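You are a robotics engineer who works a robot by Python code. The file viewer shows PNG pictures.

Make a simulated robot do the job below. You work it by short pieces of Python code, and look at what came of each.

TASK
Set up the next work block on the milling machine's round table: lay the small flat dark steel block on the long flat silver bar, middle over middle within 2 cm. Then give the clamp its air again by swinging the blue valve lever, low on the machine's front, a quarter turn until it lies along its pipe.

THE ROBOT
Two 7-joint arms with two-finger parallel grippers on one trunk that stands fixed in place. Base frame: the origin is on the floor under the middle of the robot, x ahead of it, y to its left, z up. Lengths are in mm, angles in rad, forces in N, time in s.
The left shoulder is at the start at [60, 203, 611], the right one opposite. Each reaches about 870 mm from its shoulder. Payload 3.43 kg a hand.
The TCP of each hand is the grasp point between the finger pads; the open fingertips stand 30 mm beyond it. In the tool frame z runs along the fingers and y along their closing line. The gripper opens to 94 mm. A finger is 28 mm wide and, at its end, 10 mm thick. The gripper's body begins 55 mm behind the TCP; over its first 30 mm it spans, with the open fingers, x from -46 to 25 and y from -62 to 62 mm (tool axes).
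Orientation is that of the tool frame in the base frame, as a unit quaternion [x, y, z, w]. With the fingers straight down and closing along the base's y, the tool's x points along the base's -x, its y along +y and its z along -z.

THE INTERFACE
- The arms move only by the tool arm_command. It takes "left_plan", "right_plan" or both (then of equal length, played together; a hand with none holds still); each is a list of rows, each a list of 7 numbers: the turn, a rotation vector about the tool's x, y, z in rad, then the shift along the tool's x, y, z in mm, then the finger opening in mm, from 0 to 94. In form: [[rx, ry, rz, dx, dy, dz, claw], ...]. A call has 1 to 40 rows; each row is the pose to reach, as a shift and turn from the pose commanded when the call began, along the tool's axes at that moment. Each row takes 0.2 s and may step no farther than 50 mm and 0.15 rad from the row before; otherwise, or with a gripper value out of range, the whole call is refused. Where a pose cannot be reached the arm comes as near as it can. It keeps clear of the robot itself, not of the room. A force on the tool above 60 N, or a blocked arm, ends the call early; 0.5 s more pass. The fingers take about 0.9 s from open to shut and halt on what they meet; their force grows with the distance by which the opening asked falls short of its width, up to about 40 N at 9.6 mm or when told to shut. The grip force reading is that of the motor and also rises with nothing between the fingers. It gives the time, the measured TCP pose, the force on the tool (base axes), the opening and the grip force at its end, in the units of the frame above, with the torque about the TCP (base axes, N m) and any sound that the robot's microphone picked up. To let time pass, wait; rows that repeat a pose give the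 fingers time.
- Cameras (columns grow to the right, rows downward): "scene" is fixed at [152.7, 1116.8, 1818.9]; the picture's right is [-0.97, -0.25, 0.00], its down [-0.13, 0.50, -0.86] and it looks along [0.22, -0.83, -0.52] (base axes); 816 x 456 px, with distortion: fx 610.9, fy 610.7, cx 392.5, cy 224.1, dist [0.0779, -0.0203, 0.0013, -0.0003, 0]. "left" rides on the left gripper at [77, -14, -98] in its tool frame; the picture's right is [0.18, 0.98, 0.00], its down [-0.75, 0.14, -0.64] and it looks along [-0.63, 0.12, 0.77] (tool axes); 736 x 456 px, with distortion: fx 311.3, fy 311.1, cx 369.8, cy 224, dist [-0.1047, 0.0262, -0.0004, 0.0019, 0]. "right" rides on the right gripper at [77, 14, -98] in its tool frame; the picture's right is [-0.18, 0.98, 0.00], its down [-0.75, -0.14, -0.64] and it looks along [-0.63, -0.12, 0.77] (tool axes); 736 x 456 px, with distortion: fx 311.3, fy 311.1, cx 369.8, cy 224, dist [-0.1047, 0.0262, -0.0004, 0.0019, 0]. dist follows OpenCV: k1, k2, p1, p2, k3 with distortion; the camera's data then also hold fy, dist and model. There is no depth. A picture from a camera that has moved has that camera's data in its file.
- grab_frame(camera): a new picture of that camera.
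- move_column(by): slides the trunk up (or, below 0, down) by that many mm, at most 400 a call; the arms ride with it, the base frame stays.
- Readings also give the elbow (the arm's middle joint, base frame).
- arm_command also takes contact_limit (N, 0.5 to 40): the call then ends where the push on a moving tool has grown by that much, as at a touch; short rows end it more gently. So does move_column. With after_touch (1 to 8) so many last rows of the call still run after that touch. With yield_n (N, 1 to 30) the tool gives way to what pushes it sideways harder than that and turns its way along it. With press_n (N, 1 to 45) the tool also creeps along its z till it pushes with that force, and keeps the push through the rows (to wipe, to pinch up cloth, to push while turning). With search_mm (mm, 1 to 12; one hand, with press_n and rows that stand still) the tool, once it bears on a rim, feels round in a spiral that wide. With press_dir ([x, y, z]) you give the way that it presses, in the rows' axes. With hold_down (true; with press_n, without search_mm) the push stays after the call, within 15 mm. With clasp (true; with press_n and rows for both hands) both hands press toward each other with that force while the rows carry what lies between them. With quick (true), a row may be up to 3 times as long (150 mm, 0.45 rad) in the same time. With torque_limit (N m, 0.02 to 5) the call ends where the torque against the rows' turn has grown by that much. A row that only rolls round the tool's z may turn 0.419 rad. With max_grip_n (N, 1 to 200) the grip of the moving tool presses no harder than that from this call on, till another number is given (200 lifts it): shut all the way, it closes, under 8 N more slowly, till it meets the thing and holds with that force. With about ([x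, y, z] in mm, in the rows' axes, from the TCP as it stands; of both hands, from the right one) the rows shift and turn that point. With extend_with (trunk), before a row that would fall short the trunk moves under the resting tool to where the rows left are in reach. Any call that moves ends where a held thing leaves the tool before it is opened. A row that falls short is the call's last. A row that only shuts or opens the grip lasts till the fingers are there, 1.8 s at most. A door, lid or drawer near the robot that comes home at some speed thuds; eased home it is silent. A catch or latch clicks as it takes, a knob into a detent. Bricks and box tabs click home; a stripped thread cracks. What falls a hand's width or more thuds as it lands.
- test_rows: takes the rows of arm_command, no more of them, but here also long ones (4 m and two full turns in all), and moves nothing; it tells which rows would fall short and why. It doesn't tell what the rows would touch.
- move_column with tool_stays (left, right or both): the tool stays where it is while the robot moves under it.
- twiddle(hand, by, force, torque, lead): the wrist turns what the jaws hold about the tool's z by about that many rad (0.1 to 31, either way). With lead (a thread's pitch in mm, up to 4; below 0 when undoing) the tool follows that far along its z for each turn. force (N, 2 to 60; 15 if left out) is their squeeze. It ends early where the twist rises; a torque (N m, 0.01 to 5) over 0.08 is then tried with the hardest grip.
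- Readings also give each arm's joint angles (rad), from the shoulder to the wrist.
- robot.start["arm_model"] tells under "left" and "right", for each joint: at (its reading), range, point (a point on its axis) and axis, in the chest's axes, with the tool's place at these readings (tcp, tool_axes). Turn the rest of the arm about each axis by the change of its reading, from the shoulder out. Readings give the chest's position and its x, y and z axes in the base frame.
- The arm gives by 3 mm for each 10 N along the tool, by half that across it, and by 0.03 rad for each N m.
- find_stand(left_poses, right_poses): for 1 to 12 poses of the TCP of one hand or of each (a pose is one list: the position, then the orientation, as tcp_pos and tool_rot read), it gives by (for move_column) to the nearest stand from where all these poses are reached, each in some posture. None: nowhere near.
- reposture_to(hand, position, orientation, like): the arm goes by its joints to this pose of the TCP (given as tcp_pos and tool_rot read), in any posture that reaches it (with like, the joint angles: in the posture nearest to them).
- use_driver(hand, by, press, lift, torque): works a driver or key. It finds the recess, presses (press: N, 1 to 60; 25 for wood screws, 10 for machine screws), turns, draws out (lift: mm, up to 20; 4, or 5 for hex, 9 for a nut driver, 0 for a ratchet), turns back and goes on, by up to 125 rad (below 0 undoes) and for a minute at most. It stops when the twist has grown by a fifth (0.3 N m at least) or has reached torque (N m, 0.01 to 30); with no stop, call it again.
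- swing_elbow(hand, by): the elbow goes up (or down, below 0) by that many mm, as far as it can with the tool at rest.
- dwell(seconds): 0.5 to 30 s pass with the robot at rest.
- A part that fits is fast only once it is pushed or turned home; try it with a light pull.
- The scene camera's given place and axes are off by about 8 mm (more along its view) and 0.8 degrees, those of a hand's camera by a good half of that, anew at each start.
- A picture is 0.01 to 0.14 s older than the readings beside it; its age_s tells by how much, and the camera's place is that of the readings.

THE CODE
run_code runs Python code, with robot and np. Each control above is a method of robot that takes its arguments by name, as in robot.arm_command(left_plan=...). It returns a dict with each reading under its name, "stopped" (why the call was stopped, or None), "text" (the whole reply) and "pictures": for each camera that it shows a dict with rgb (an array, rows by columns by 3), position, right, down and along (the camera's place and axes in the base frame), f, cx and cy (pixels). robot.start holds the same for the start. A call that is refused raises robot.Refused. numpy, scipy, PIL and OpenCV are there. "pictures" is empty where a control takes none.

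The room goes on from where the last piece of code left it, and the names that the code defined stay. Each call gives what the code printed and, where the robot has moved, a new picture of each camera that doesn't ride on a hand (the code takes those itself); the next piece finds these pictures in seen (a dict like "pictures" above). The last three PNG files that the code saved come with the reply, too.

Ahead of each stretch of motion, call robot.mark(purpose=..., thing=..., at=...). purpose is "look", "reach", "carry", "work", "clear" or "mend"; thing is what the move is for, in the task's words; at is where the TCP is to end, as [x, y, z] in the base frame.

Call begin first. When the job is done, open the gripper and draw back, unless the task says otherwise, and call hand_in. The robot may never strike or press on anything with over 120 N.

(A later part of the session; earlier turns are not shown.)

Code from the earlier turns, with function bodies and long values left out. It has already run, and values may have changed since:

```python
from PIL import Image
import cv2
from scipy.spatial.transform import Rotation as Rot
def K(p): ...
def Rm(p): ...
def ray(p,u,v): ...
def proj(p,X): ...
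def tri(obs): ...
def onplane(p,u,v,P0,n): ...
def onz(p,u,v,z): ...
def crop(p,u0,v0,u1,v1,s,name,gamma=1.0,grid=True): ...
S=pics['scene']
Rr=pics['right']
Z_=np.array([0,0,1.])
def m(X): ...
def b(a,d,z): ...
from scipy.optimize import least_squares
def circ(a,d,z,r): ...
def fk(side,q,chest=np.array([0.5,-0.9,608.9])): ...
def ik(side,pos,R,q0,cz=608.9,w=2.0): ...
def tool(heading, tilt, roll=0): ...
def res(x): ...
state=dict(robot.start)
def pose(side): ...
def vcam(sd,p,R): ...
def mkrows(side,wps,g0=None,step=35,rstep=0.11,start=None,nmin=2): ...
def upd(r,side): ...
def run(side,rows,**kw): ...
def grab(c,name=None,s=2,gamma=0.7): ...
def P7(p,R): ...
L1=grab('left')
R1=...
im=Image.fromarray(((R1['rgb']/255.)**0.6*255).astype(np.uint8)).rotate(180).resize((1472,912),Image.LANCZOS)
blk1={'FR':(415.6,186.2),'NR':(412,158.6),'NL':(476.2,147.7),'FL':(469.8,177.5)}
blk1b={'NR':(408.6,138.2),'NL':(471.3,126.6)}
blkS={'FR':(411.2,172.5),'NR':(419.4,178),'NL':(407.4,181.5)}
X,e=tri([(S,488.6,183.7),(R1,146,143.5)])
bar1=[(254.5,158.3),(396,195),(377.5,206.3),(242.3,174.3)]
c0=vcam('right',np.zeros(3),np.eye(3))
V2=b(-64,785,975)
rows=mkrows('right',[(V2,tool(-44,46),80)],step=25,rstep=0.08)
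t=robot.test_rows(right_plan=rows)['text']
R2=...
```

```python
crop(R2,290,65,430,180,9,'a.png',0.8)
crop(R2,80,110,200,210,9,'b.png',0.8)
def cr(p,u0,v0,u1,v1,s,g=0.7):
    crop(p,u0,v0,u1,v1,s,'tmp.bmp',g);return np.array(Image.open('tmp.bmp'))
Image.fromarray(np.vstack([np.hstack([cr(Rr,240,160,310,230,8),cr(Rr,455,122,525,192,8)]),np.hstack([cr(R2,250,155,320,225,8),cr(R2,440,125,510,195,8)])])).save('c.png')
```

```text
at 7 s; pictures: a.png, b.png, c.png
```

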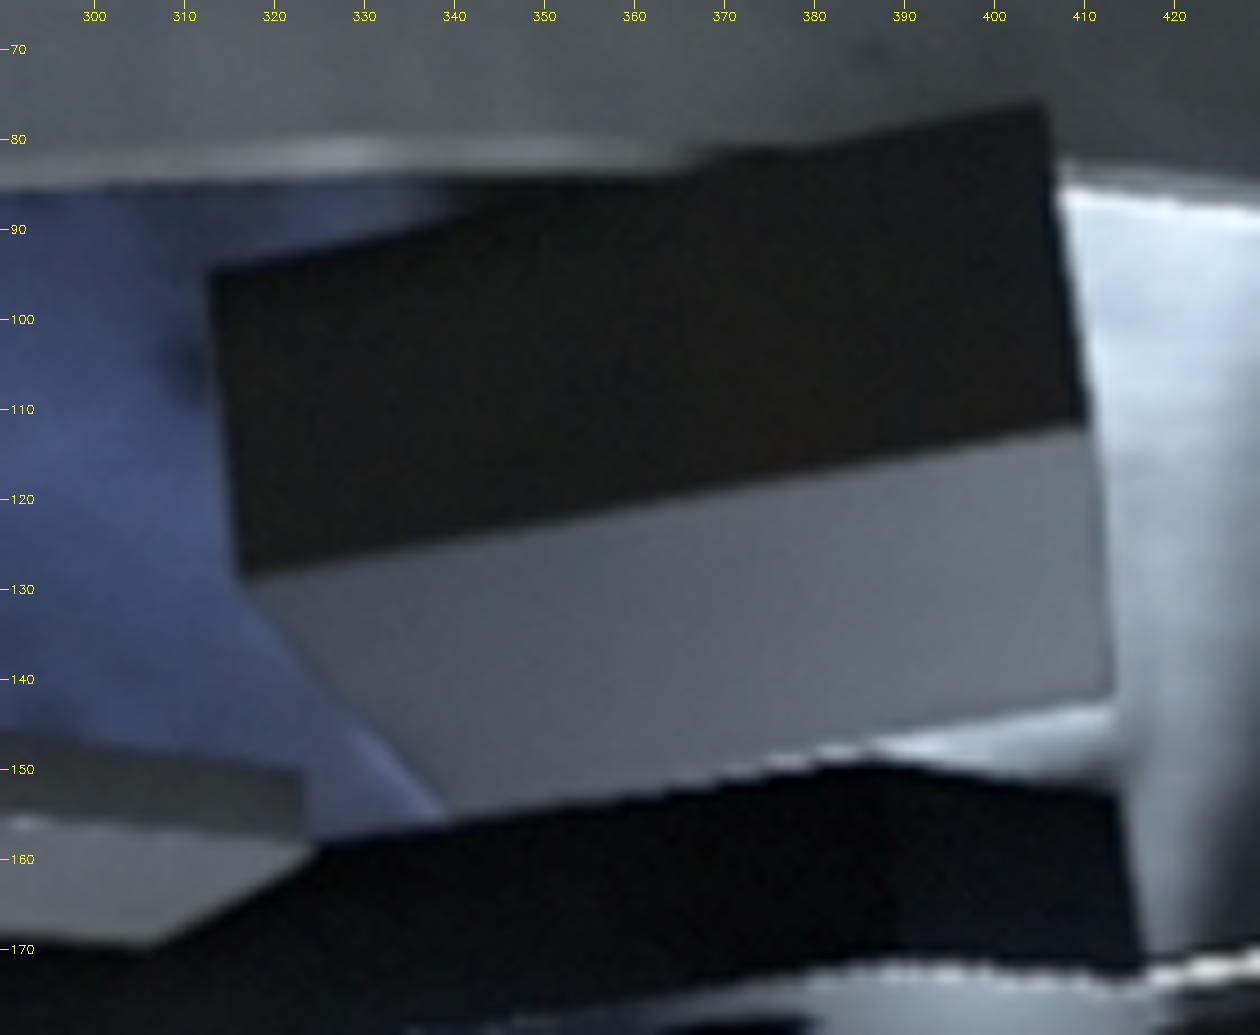

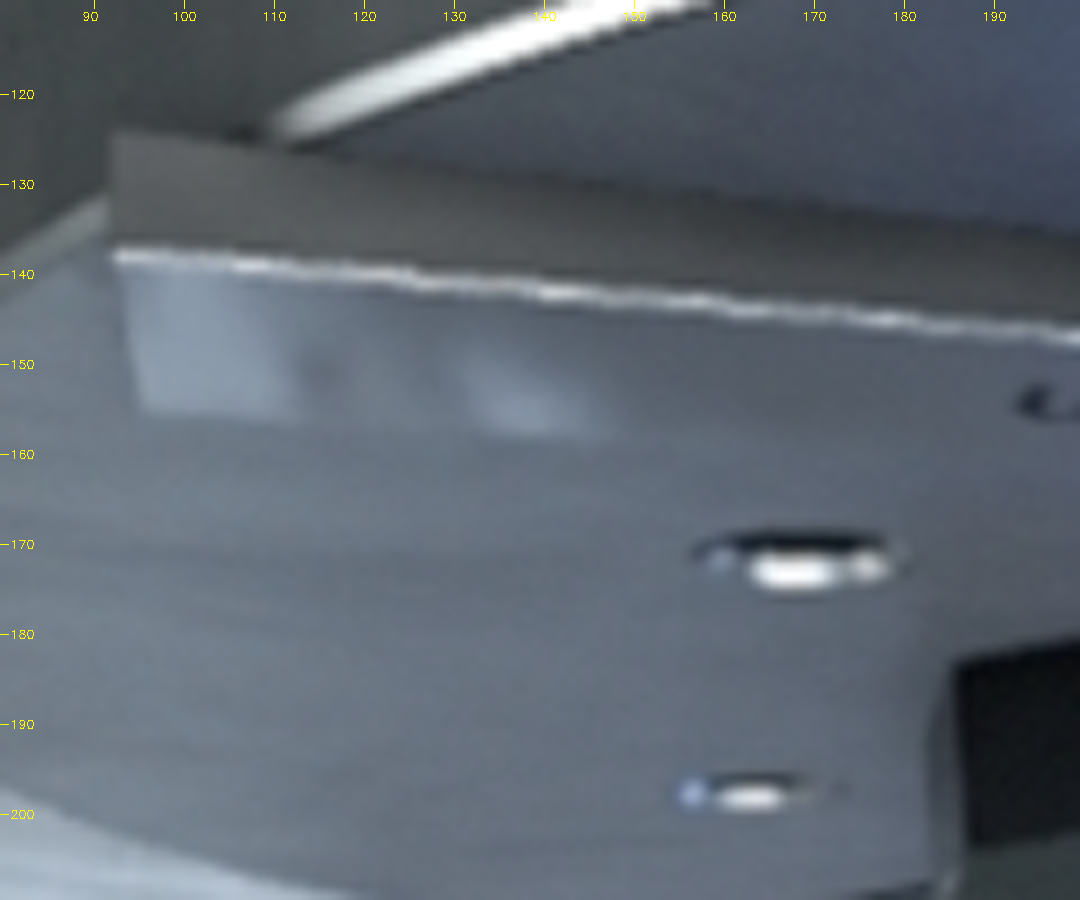

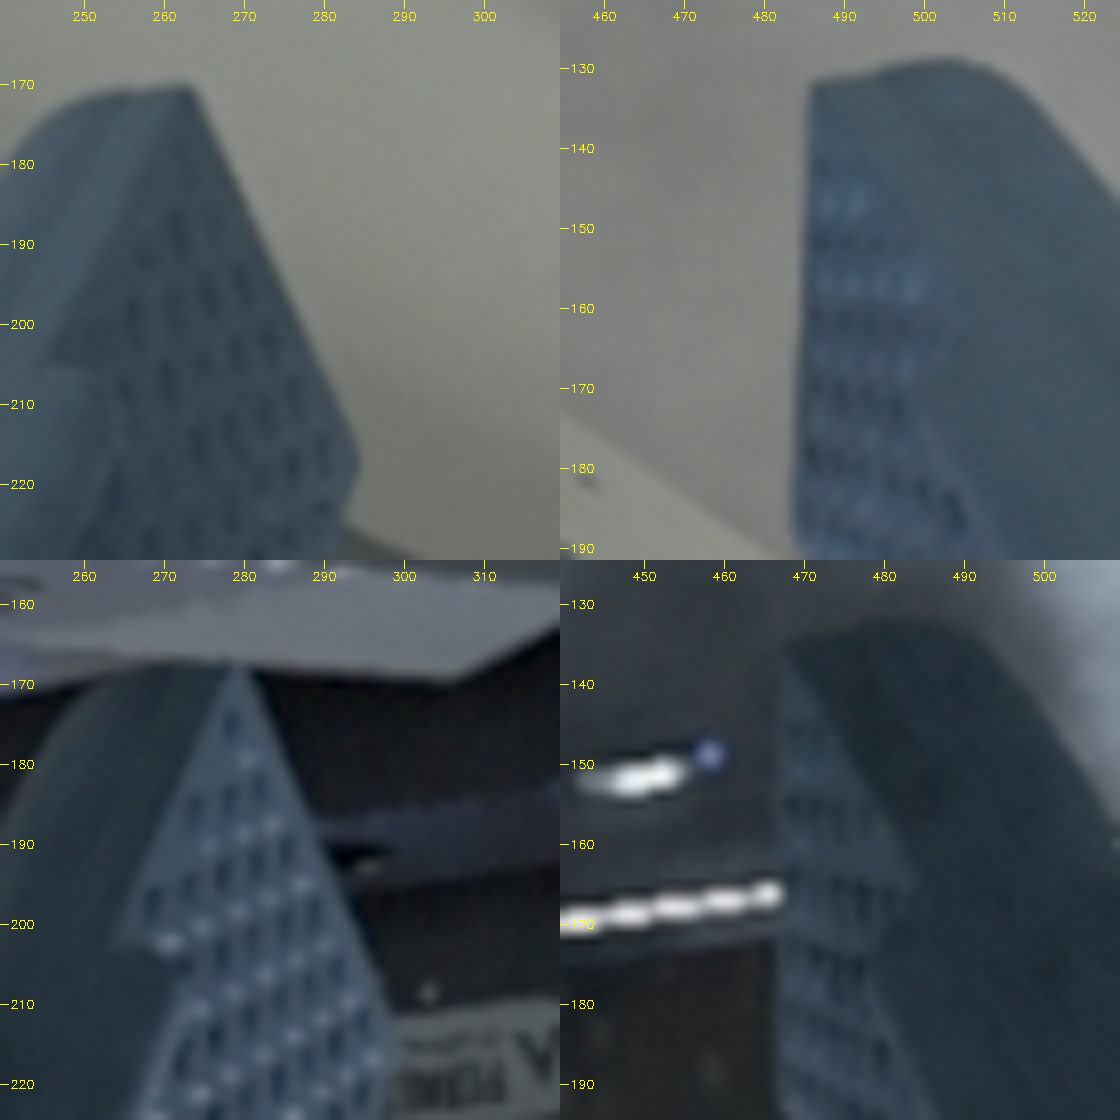

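```python
def adj(p,o):
    c=dict(p);M=Rm(p);c['position']=np.array(p['position'])+M@o[:3];M2=M@Rot.from_rotvec(o[3:6]).as_matrix();c['right'],c['down'],c['along']=M2.T;return c
def boxpt(a,d,yaw,w,l,h,zt,key):
    sx={'L':1,'R':-1}[key[1]];sy={'F':1,'N':-1}[key[0]];z=zt if key.endswith('b') else zt+h
    c,s=np.cos(yaw),np.sin(yaw)
    return b(a+sx*w/2*c+sy*l/2*s,d-sx*w/2*s+sy*l/2*c,z)
ob_blk=[(R1,k,v) for k,v in blk1.items()]+[(R1,k+'b',v) for k,v in blk1b.items()]+[(R2,'NRb',(312.6,94.6)),(R2,'NLb',(405.6,75.6)),(R2,'NR',(316,129)),(R2,'NL',(410.8,111.7)),(R2,'FL',(413.3,142.2)),(R2,'FR',(340,156))]+[(S,k,v) for k,v in blkS.items()]+[(S,'NLb',(407.3,186.5))]
ob_bar=[(R1,'NL',bar1[0]),(R1,'FL',bar1[1]),(R1,'FR',bar1[2]),(R1,'NR',bar1[3]),(R1,'NLb',(255.5,150.3)),(R2,'NL',(92,137.7)),(R2,'NLb',(92,123.8)),(R2,'NR',(95,155.5)),(R2,'FL',(324.5,158.6)),(R2,'FLb',(323,150.2)),(R2,'FR',(306.5,169.8)),(S,'FR',(412.3,165.2))]
ob_f=[(93.9,1,-1,(263.2,170)),(93.9,-1,-1,(285,217)),(93.9,1,1,(485.7,131.3)),(93.9,-1,1,(483.2,186)),(79.2,1,-1,(280,167)),(79.2,-1,-1,(299.5,214.5)),(79.2,1,1,(467.2,134.7)),(79.2,-1,1,(466.2,189))]
def res(x):
    oc,os_,zt,bl,ba,ft=x[:6],x[6:12],x[12],x[13:19],x[19:25],x[25:28];out=[]
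    for obs,pr in ((ob_blk,bl),(ob_bar,ba)):
        for p,k,uv in obs:
            out+=list((proj(adj(p,os_ if p is S else oc),boxpt(*pr,zt,k))[0]-uv)/0.7)
    for g,sx,sy,uv in ob_f: out+=list((proj(adj(c0,oc),[sx*ft[0],sy*(g/2+ft[2]),ft[1]])[0]-uv)/1.0)
    out+=list(oc[:3]/3)+list(oc[3:]/0.006)+list(os_[:3]/7)+list(os_[3:]/0.01)+[(ft[0]-14)/1,(ft[1]-30)/1,ft[2]/1]
    return out
x0=np.r_[np.zeros(12),903,-62,837,0,50,50,20,-167,857,0.65,30,150,8,14,30,0]
s=least_squares(res,x0,x_scale='jac');x=s.x;sd=np.sqrt(np.diag(np.linalg.inv(s.jac.T@s.jac)))
print('cam',x[:6],'\nscene',x[6:12],'\nzt',x[12],sd[12],'\nblk',x[13:19],sd[13:19],'\nbar',x[19:25],sd[19:25],'\nft',x[25:],'\n',np.array(s.fun).round(1))
OC=x[:6].copy();OS=x[6:12].copy();ZT=x[12];BL=x[13:19].copy();BA=x[19:25].copy()
R1c=adj(R1,OC);R2c=adj(R2,OC)
print('vise base',m(onz(R2c,185.5,183,ZT)),m(onz(R2c,387,148.5,ZT)),m(onz(R1c,441,190.5,ZT)))
```

```text
cam [-1.748 -0.672  8.67   0.003 -0.005 -0.001] 
scene [-0.407 -1.17   0.038  0.001 -0.001  0.   ] 
zt 900.8752829332813 0.8352514269197816 
blk [-66.305 840.297   0.029  48.584  48.915  19.112] [0.306 1.799 0.006 0.393 0.943 0.314] 
bar [-170.416  859.352    0.734   29.582  147.171    7.507] [0.768 1.677 0.008 0.716 1.046 0.362] 
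ft [13.611 29.572  1.127] 
 [-0.1  0.1 -0.1  0.5  0.5 -0.2 -0.1 -0.5 -0.3 -0.3 -0.4 -0.   0.1  0.2
 -0.3  0.   0.3  0.3  0.2 -0.6 -0.2  0.9  0.1 -0.8 -0.  -0.5  0.3 -0.4
 -0.2 -0.2 -0.2  0.2  0.5 -0.2 -0.9  0.4 -0.4 -1.1  0.4  1.  -0.4 -0.7
 -0.2 -0.2 -0.3  0.4  0.3 -0.1  0.1  1.   0.8  0.1 -0.  -0.3  0.2  1.
  0.8 -0.3  0.3 -0.4 -0.7  0.4 -0.2  0.6 -0.7 -0.2 -0.3 -0.1 -0.1 -0.2
  0.9 -0.  -0.6 -0.2  2.9  0.5 -0.9 -0.1 -0.1 -0.2  0.   0.1 -0.1  0.
 -0.4 -0.4  1.1]
vise base [-252.514  922.757  900.875] [-60.409 926.38  900.875] [-60.401 926.688 900.875]
at 7 s; pictures: none, as the robot has not moved
```

```python
G=b(-66.5,829,933.5);RG=tool(-42.8,50)
robot.mark(purpose='reach',thing='small flat dark steel block',at=G.tolist())
rows=mkrows('right',[(G,RG,74)],step=14,rstep=0.05)
t=robot.test_rows(right_plan=rows)['text'];print(t)
if 'every row' in t:
    r=run('right',rows,contact_limit=8)
    R3=grab('right','a.png')
    print({k:proj(adj(R3,OC),boxpt(*BL,ZT,k))[0] for k in ('NL','NR','NLb','NRb','FL','FR')})
```

```text
every row is in reach
t 9.9 stopped None
tcp [ 546.8 -628.8  933.3] m [-65.235 830.737 933.3  ] z axis [ 0.026  0.762 -0.647] y axis [ 1.    -0.03   0.005]
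  wrist_force [-0.2, 0.5, -0.7]
  moment [-0.03, 0.02, 0.0]
  finger_gap 73.1
  grip_force 0.0
  joint angles [1.012, 0.344, 0.937, 0.969, -1.011, 1.056, 0.463]
  elbow [155.2, -405.0, 953.0]
 chest [1.1, -0.1, 689.7] {"right joints allow a turn about the tool's z of": [2.618, -3.491]}
{'NL': array([439.871, 165.658]), 'NR': array([293.641, 190.337]), 'NLb': array([430.286, 107.455]), 'NRb': array([286.397, 135.095]), 'FL': array([429.564, 185.074]), 'FR': array([329.974, 201.117])}
at 10 s; pictures: scene, a.png
```

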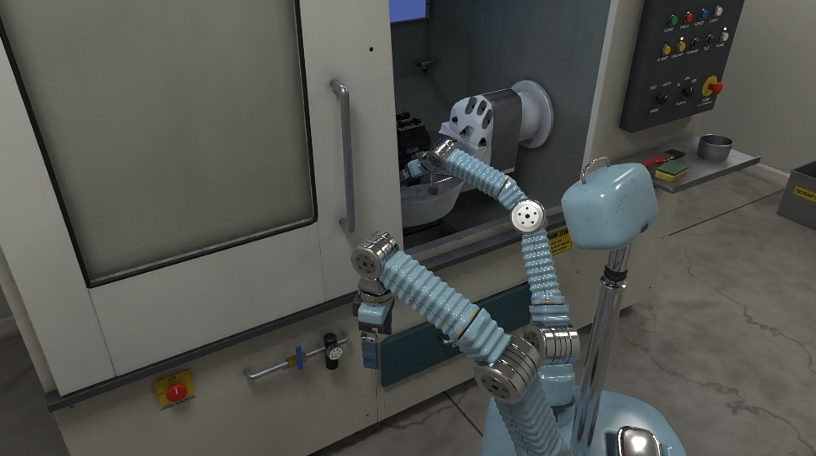

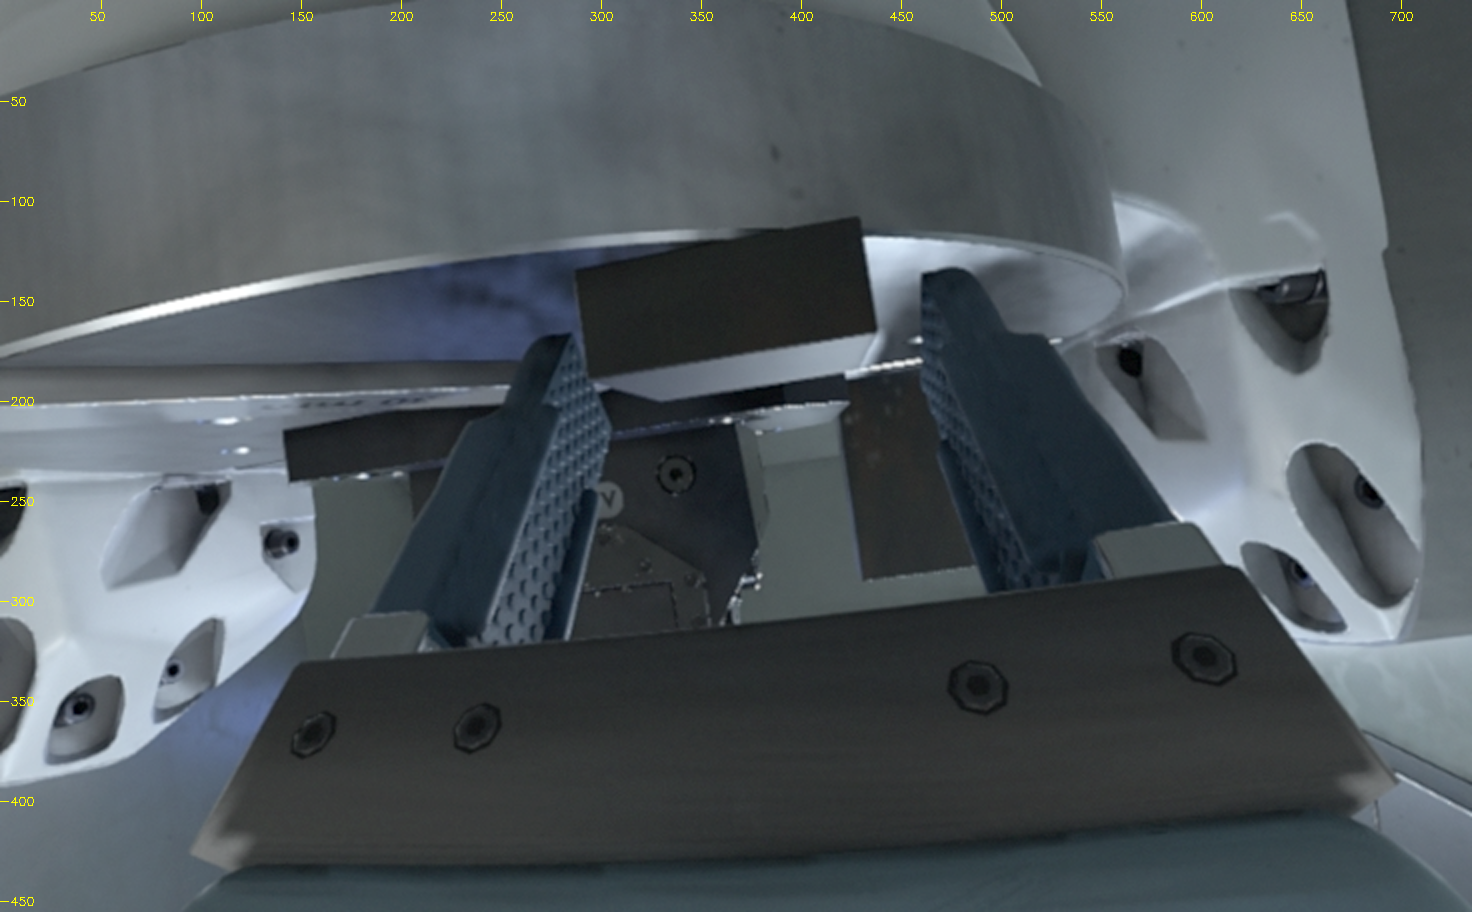

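```python
r=run('right',[[0,0,0,0,0,0,0]])
R4=grab('right','a.png')
pG,RGm=pose('right')
```

```text
t 11.1 stopped None
tcp [ 546.8 -629.3  933.1] m [-65.591 831.088 933.1  ] z axis [ 0.029  0.765 -0.643] y axis [ 0.999 -0.037  0.002]
  wrist_force [0.4, 0.0, 0.4]
  moment [0.03, 0.02, -0.01]
  finger_gap 49.6
  grip_force 39.9
  joint angles [1.021, 0.34, 0.939, 0.977, -1.005, 1.042, 0.454]
  elbow [153.0, -405.7, 953.0]
 chest [1.1, -0.1, 689.7] {'left_mean force': [0.12, 0.07, -0.04], 'right_mean force': [-0.16, 0.06, 0.28], "right joints allow a turn about the tool's z of": [2.618, -3.491]}
at 11 s; pictures: scene, a.png
```

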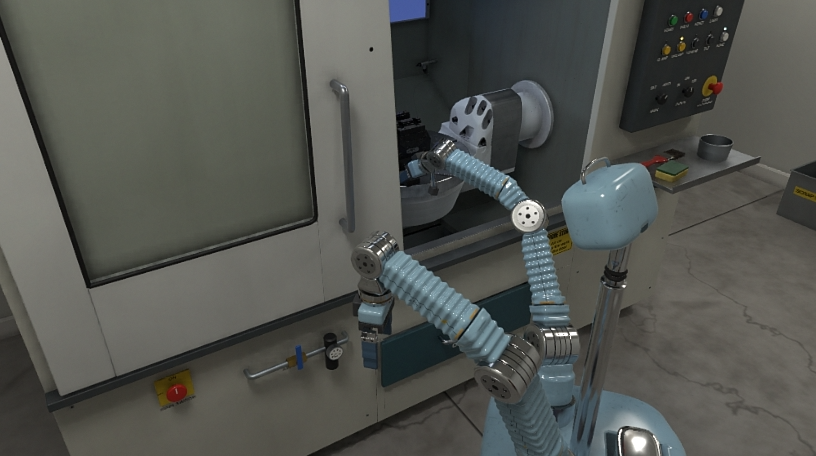

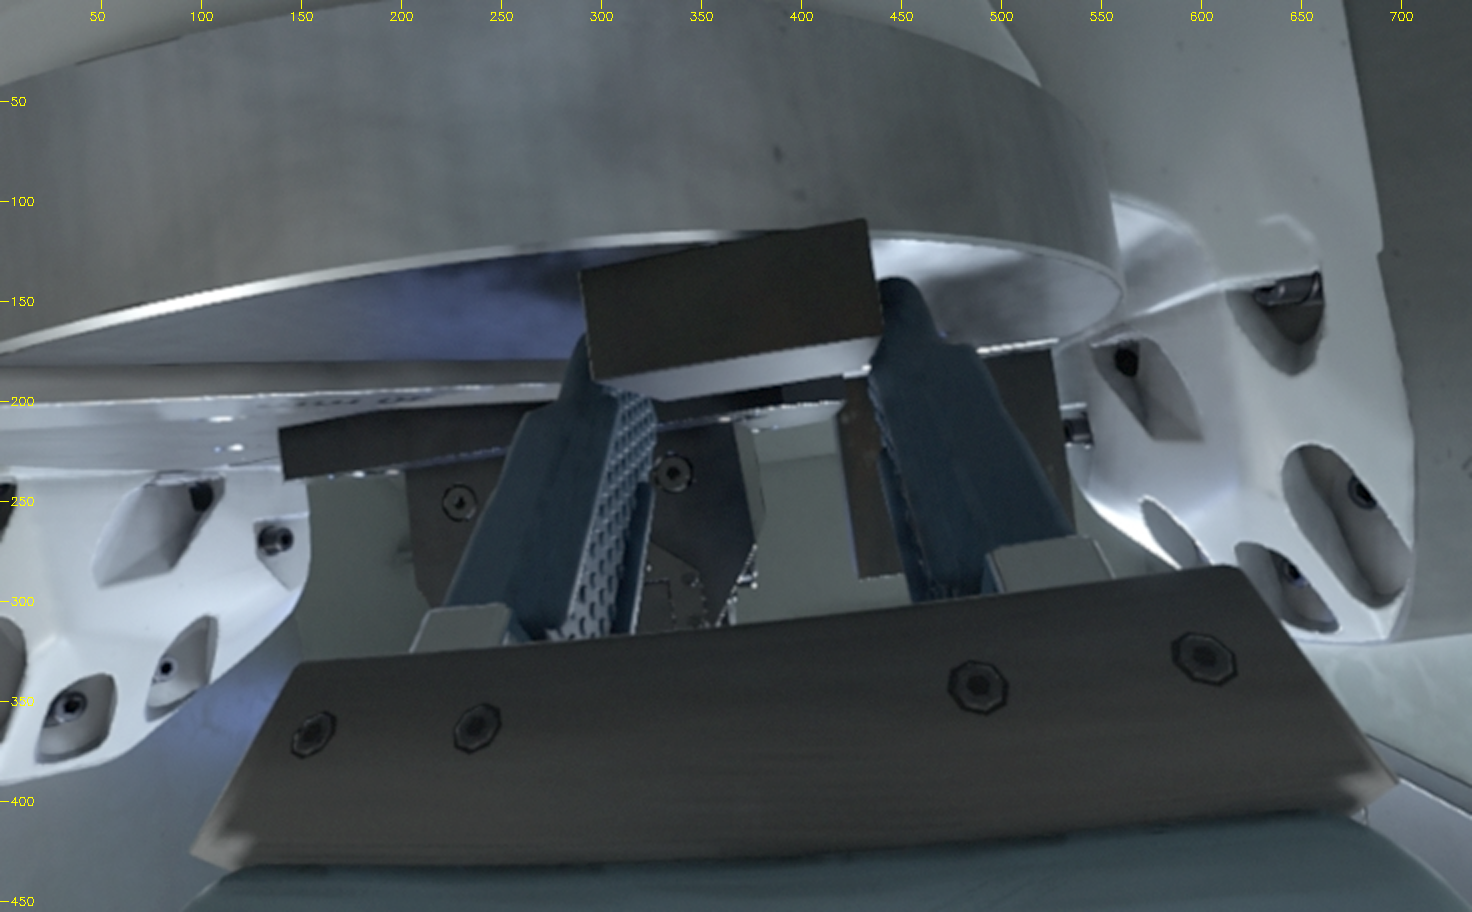

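```python
PL=b(-171.3,849.8,941)
robot.mark(purpose='carry',thing='small flat dark steel block',at=PL.tolist())
rows=mkrows('right',[(b(-72,831,956),RGm,0),(b(-130,841,962),RGm,0),(PL+Z_*11,RGm,0)],g0=0,step=18)
t=robot.test_rows(right_plan=rows)['text'];print(t)
if 'every row' in t:
    r=run('right',rows)
    R5=grab('right')
    c=adj(R5,OC);im=dict(R5);im['rgb']=R5['rgb'].copy()
    for k in ('NL','NR','NLb','FL','FR','FLb'):
        u,v=proj(c,boxpt(*BA,ZT,k))[0];print(k,u,v);cv2.circle(im['rgb'],(int(round(u)),int(round(v))),1,(255,0,0),-1)
    crop(im,0,0,736,456,2,'a.png',0.7)
```

```text
every row is in reach
t 14.0 stopped None
tcp [ 484.7 -715.4  955.6] m [-170.529  847.143  955.6  ] z axis [ 0.026  0.768 -0.64 ] y axis [ 1.    -0.03   0.004]
  wrist_force [0.1, -0.6, -3.5]
  moment [0.05, 0.06, 0.02]
  finger_gap 49.6
  grip_force 39.9
  joint angles [1.131, 0.401, 0.96, 0.7, -0.855, 1.115, 0.141]
  elbow [152.0, -428.2, 936.1]
 chest [2.1, -2.4, 689.7] {"right joints allow a turn about the tool's z of": [2.967, -3.142]}
NL 165.2369844192049 53.21328256016926
NR 149.6703968821017 103.87148059270541
NLb 162.9929015782015 23.82940923460862
FL 477.3054840918062 124.42903540689662
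FR 433.7053510724217 140.0365027277361
FLb 475.0385748116168 111.26024488534233
at 14 s; pictures: scene, a.png
```

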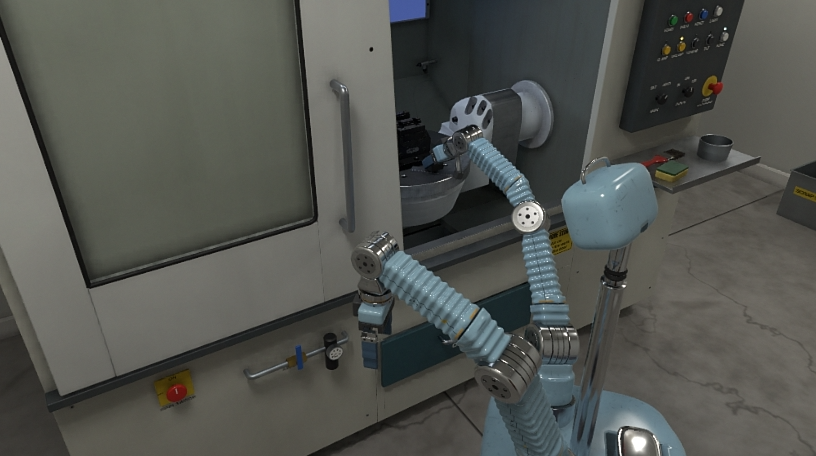

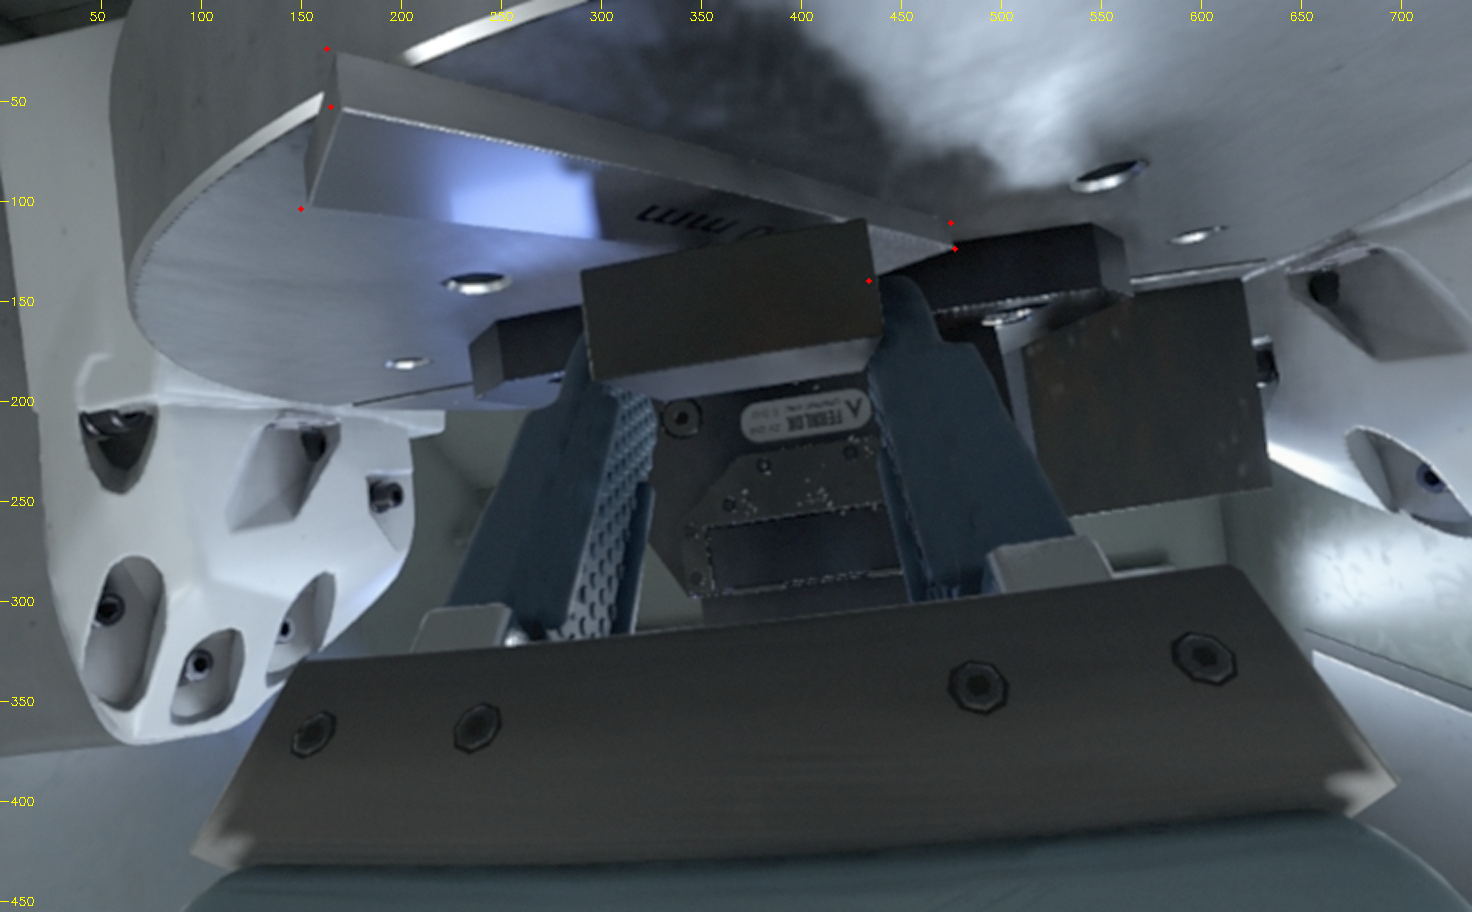

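```python
rows=mkrows('right',[(b(-170.4,850.3,946),RGm,0),(b(-170.4,850.5,937.5),RGm,0)],g0=0,step=3)
r=run('right',rows,contact_limit=4)
print(r['text'][:400])
R6=grab('right','a.png')
```

```text
t 15.9 stopped stopped in row 7 (right hand): the force on the tool changed by as much as was asked; the commanded pose now lies on the row's line, as far along as the tool got
tcp [ 487.9 -717.6  942.4] m [-169.855  850.967  942.4  ] z axis [ 0.03   0.764 -0.645] y axis [ 0.999 -0.037  0.003]
  wrist_force [0.5, -0.1, -2.7]
  moment [-0.01, 0.03, 0.01]
  finger_gap 49.6
  grip_force 39.5
  joint angles [1.185, 0.419, 1.03, 0.738, -0.892, 1.096, 0.154]
  elbow [150.7, -431.8, 932.6]
 chest [2.1, -2.3, 689.9] {"right joints allow a turn about the tool's z of": [2.967, -3.142], 'stopped in row 7 (right hand)': "the force on the tool changed by as much as was asked; the commanded pose now lies on the row's line, as far along as the tool got"}
t: 15.9
left_tcp_pos: [424.7, 202.4, 976.5]
left_tool_rot: [-0.001, 1.0, 0.001, -0.001]
left_wrist_force: [0.0, -0.4, -0.1]
left_moment: [-0.01, 0.01, -0.01]
left_finger_gap: 94.0
left_grip_force: 0.0
left_joint angles: [-0.579, 0.227, -0.201, 1.021, -0.311, 2.012, 0.264]
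left_elbow: [157.0, 265.0, 1015.8]
right_tcp_pos: [487.9, -717.6, 942.4]
right_tool_rot: [0.328, 0.845, -0.151, 0.393]
right_wr
at 16 s; pictures: scene, a.png
```

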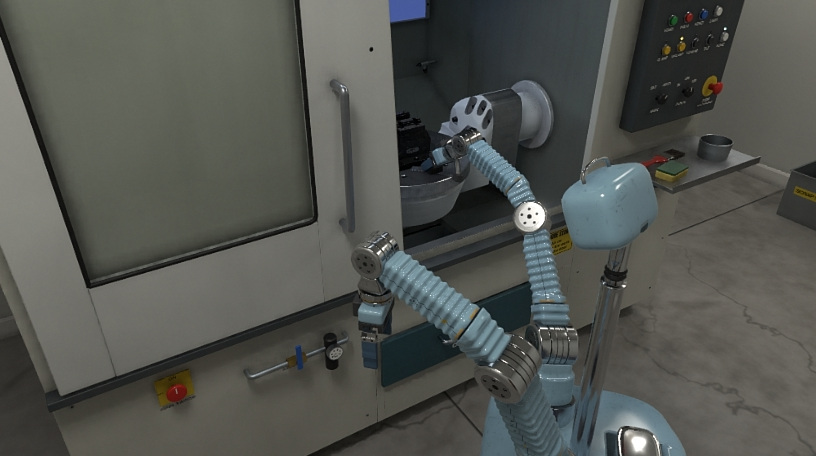

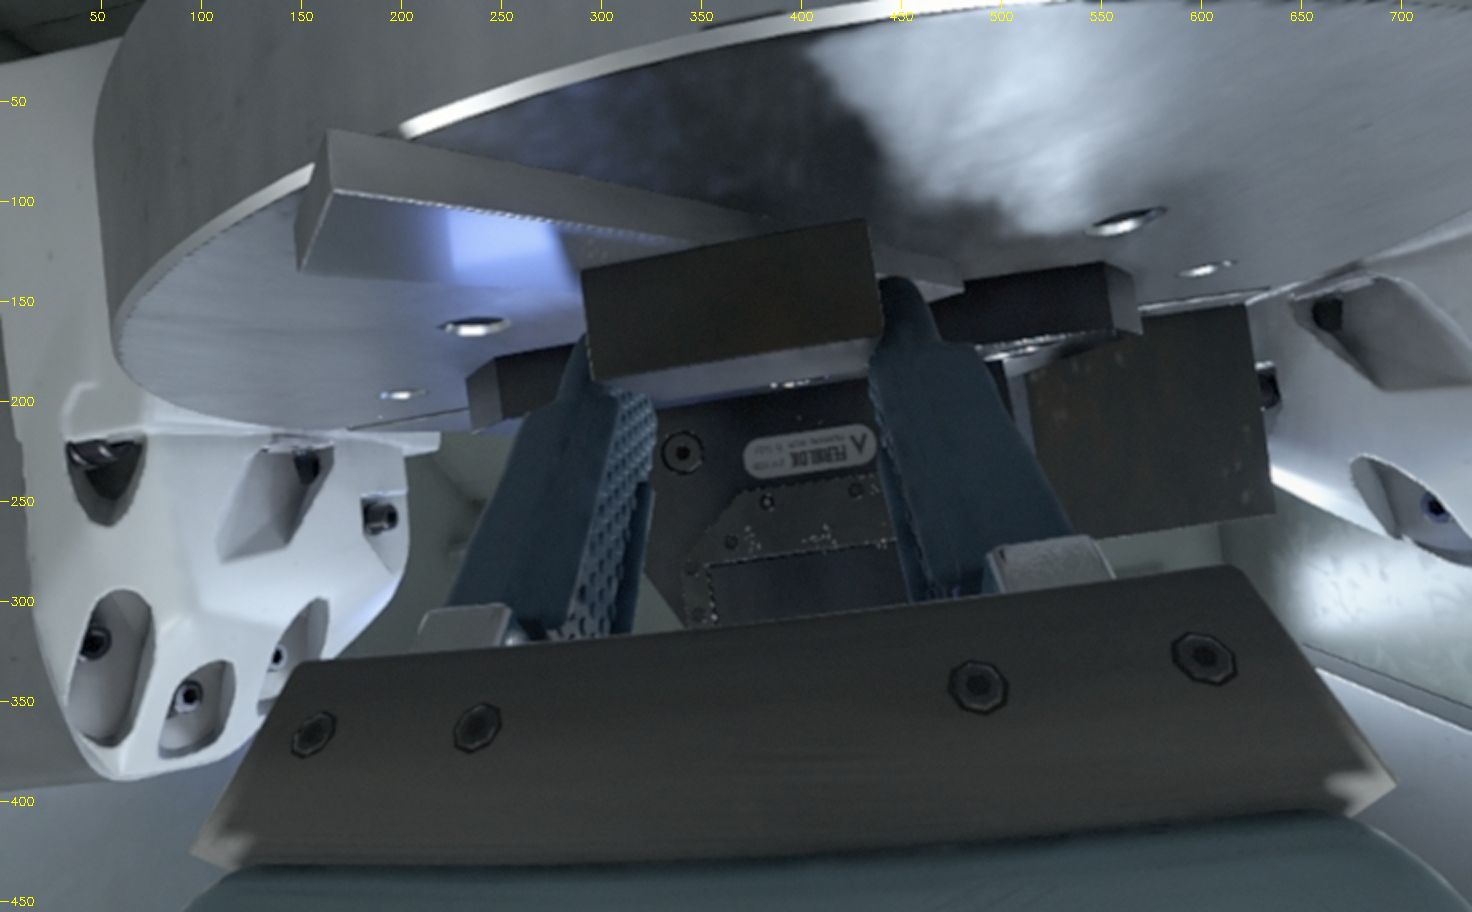

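```python
O1=b(-180,745,990)
robot.mark(purpose='clear',thing='small flat dark steel block',at=O1.tolist())
p,R=pose('right')
rows=[[0,0,0,0,0,0,74]]+mkrows('right',[(b(-171,820,970),R,78),(O1,tool(-44.5,38),84)],g0=74,step=28)
t=robot.test_rows(right_plan=rows)['text'];print(t)
if 'every row' in t:
    r=run('right',rows)
    R7=grab('right','a.png');crop(R7,270,110,460,230,7,'b.png',0.7)
```

```text
every row is in reach
t 18.2 stopped None
tcp [ 404.2 -650.6  992.3] m [-180.733  744.307  992.3  ] z axis [-0.     0.612 -0.791] y axis [ 1.    -0.002 -0.002]
  wrist_force [0.1, 0.4, -0.5]
  moment [-0.03, 0.0, -0.03]
  finger_gap 83.0
  grip_force 0.0
  joint angles [1.312, 0.208, 1.049, 0.766, -0.689, 1.421, 0.127]
  elbow [113.3, -393.2, 976.1]
 chest [1.8, -2.0, 689.9] {"right joints allow a turn about the tool's z of": [2.967, -3.142]}
at 18 s; pictures: scene, a.png, b.png
```

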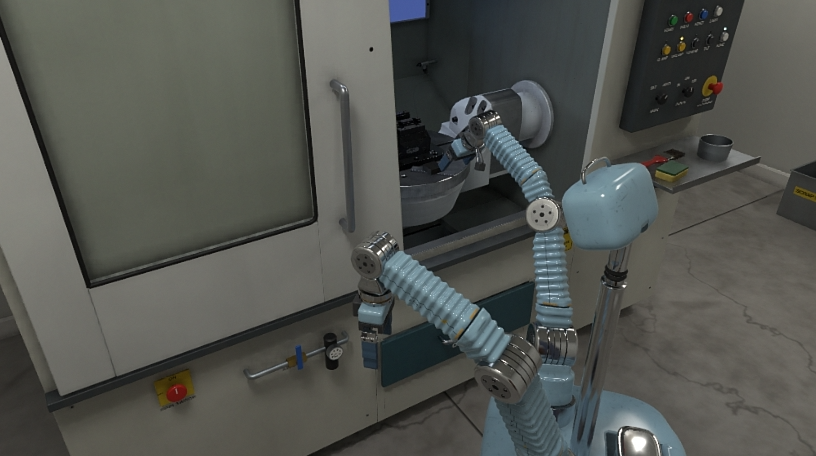

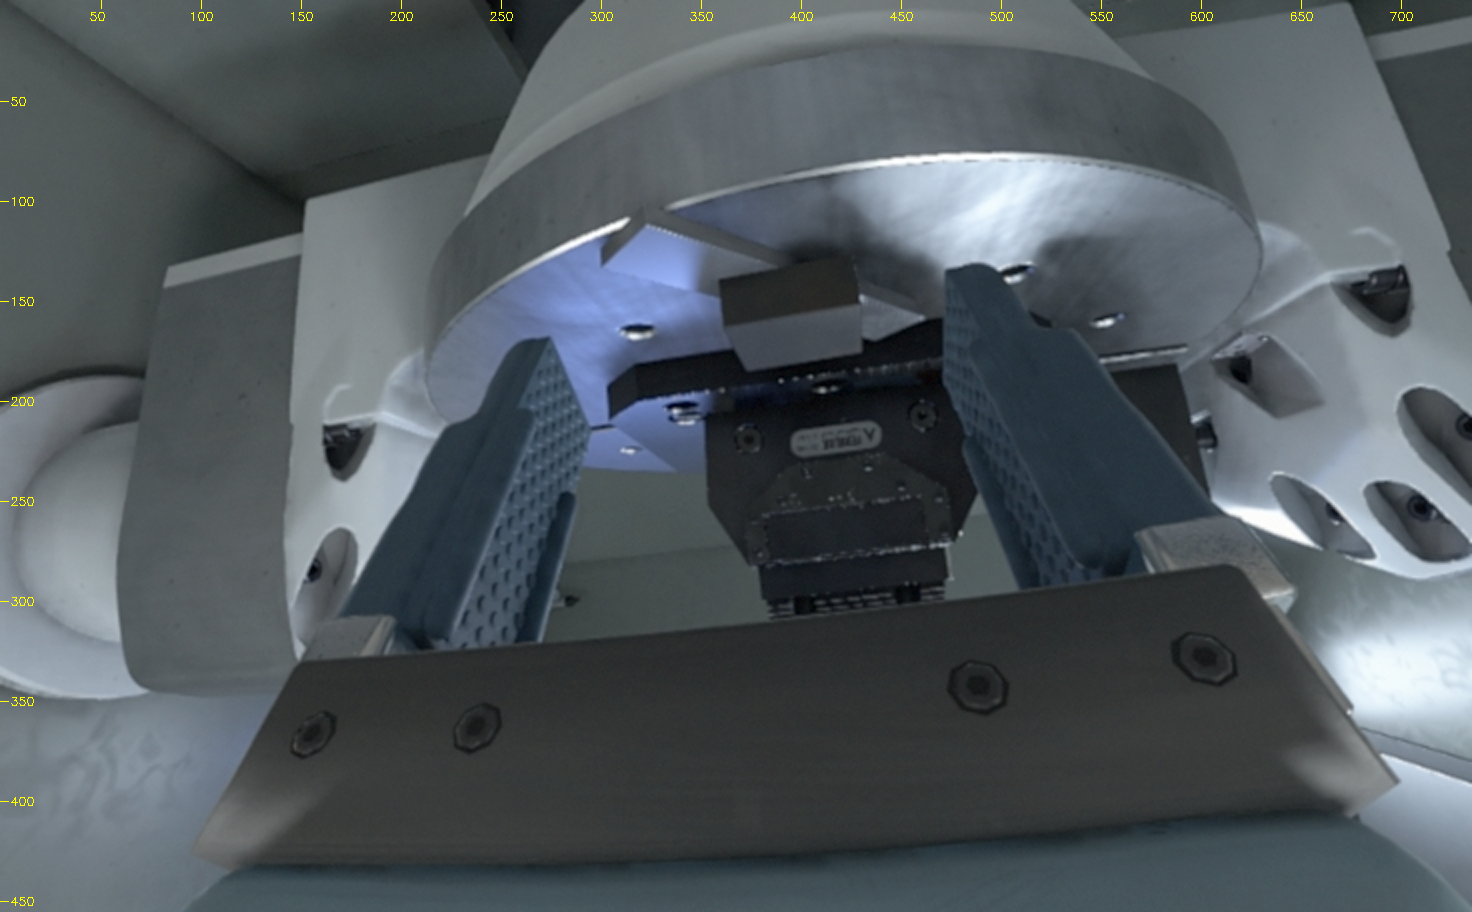

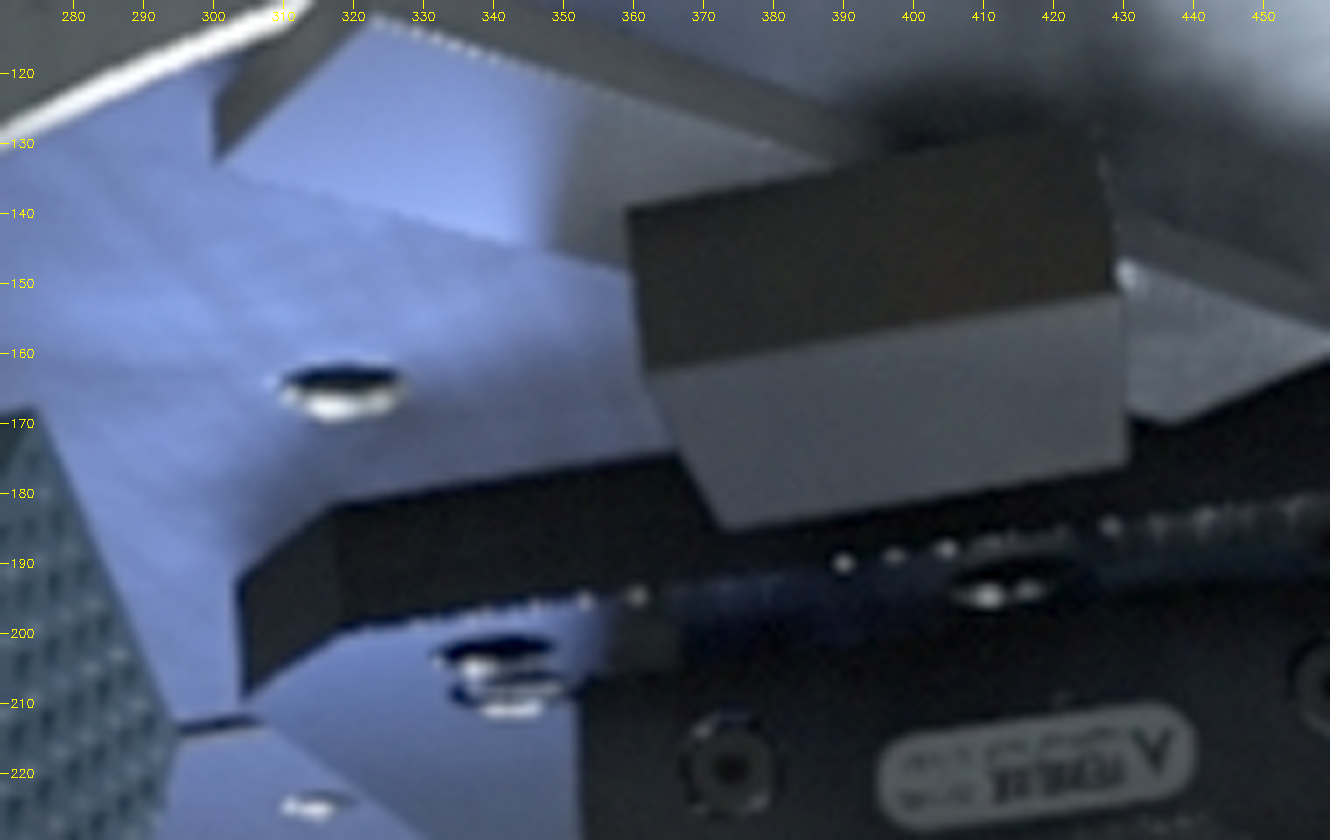

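```python
c=adj(R7,OC)
Q=np.array([m(onz(c,u,v,ZT+7.6+19.2)) for u,v in [(361.5,163),(429.6,151),(431,175.7),(372.5,185.5)]])
B=np.array([m(onz(c,u,v,ZT+7.6)) for u,v in [(322,112),(462.5,158.5),(437,170.3),(300.5,133)]])
print(Q,Q.mean(0),'\n',B,B.mean(0))
crop(L1,60,120,260,260,7,'a.png',0.7)
PV=b(465,572,576)
for hd,tl,X in [(-44.5,90,b(465,440,590)),(-44.5,75,b(465,430,630))]:
    rows=mkrows('left',[(X,tool(hd,tl),60)],step=40,rstep=0.12)
    print(len(rows),robot.test_rows(left_plan=rows)['text'])
    p0,R0=pose('left');q=np.array(state['left_joint angles'])
    for row in rows[1::3]+[rows[-1]]:
        q,e=ik('left',p0+R0@row[3:6],R0@Rot.from_rotvec(row[:3]).as_matrix(),q,690)
        f=fk('left',q,np.array([0,0,690]));print(q,round(e,1),'elbow',m(f[2][3]),'wrist',m(f[2][5]))
```

```text
[[-194.442  833.055  927.675]
 [-146.714  831.718  927.675]
 [-143.881  881.028  927.675]
 [-193.742  882.702  927.675]] [-169.695  857.126  927.675] 
 [[-209.524  792.444  908.475]
 [-111.436  901.543  908.475]
 [-133.436  921.467  908.475]
 [-230.236  811.021  908.475]] [-171.158  856.619  908.475]
18 every row is in reach
[-0.578  0.163 -0.192  1.211 -0.298  1.779  0.266] 0.0 elbow [ 294.247  -94.541 1018.854] wrist [ 435.501  158.39  1152.163]
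[-0.564  0.063 -0.193  1.563 -0.28   1.275  0.222] 0.0 elbow [ 289.355 -128.737 1019.221] wrist [ 424.349  154.253 1077.452]
[-0.507  0.052 -0.217  1.904 -0.201  0.628  0.046] 0.0 elbow [ 292.094 -133.902 1017.855] wrist [419.627 154.199 968.553]
[ 0.304  0.255  0.546  2.118 -0.429 -0.036  0.028] 0.1 elbow [ 358.87  -105.853  989.932] wrist [426.244 166.537 838.399]
[ 0.329  0.604  0.484  2.109 -0.579 -0.551 -0.181] 0.0 elbow [438.767 -46.979 920.378] wrist [442.667 193.344 710.789]
[ 0.362  0.916  0.46   1.944 -0.84  -0.799 -0.249] 0.0 elbow [485.652  -3.409 833.158] wrist [460.637 225.286 612.317]
[ 0.365  0.987  0.455  1.888 -0.91  -0.841 -0.25 ] 0.0 elbow [491.981   5.973 811.315] wrist [465.311 234.011 589.989]
16 every row is in reach
[-0.576  0.171 -0.192  1.205 -0.296  1.781  0.255] 0.0 elbow [ 294.825  -91.773 1018.605] wrist [ 436.185  161.444 1151.256]
[-0.555  0.09  -0.19   1.547 -0.269  1.274  0.181] 0.0 elbow [ 291.534 -119.614 1019.2  ] wrist [ 427.167  163.761 1073.971]
[-0.474  0.106 -0.19   1.859 -0.158  0.645 -0.051] 0.0 elbow [ 297.853 -116.051 1017.301] wrist [426.478 170.972 964.658]
[ 0.262  0.319  0.529  2.028 -0.168  0.061 -0.317] 0.1 elbow [371.983 -89.838 981.846] wrist [437.53  188.885 841.438]
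[ 0.433  0.66   0.672  2.009 -0.471 -0.296 -0.398] 0.0 elbow [454.824 -54.319 903.071] wrist [455.225 215.228 732.655]
[ 0.477  0.836  0.704  1.944 -0.636 -0.39  -0.439] 0.0 elbow [485.255 -38.565 852.28 ] wrist [465.302 230.996 683.058]
at 18 s; pictures: scene, a.png
```

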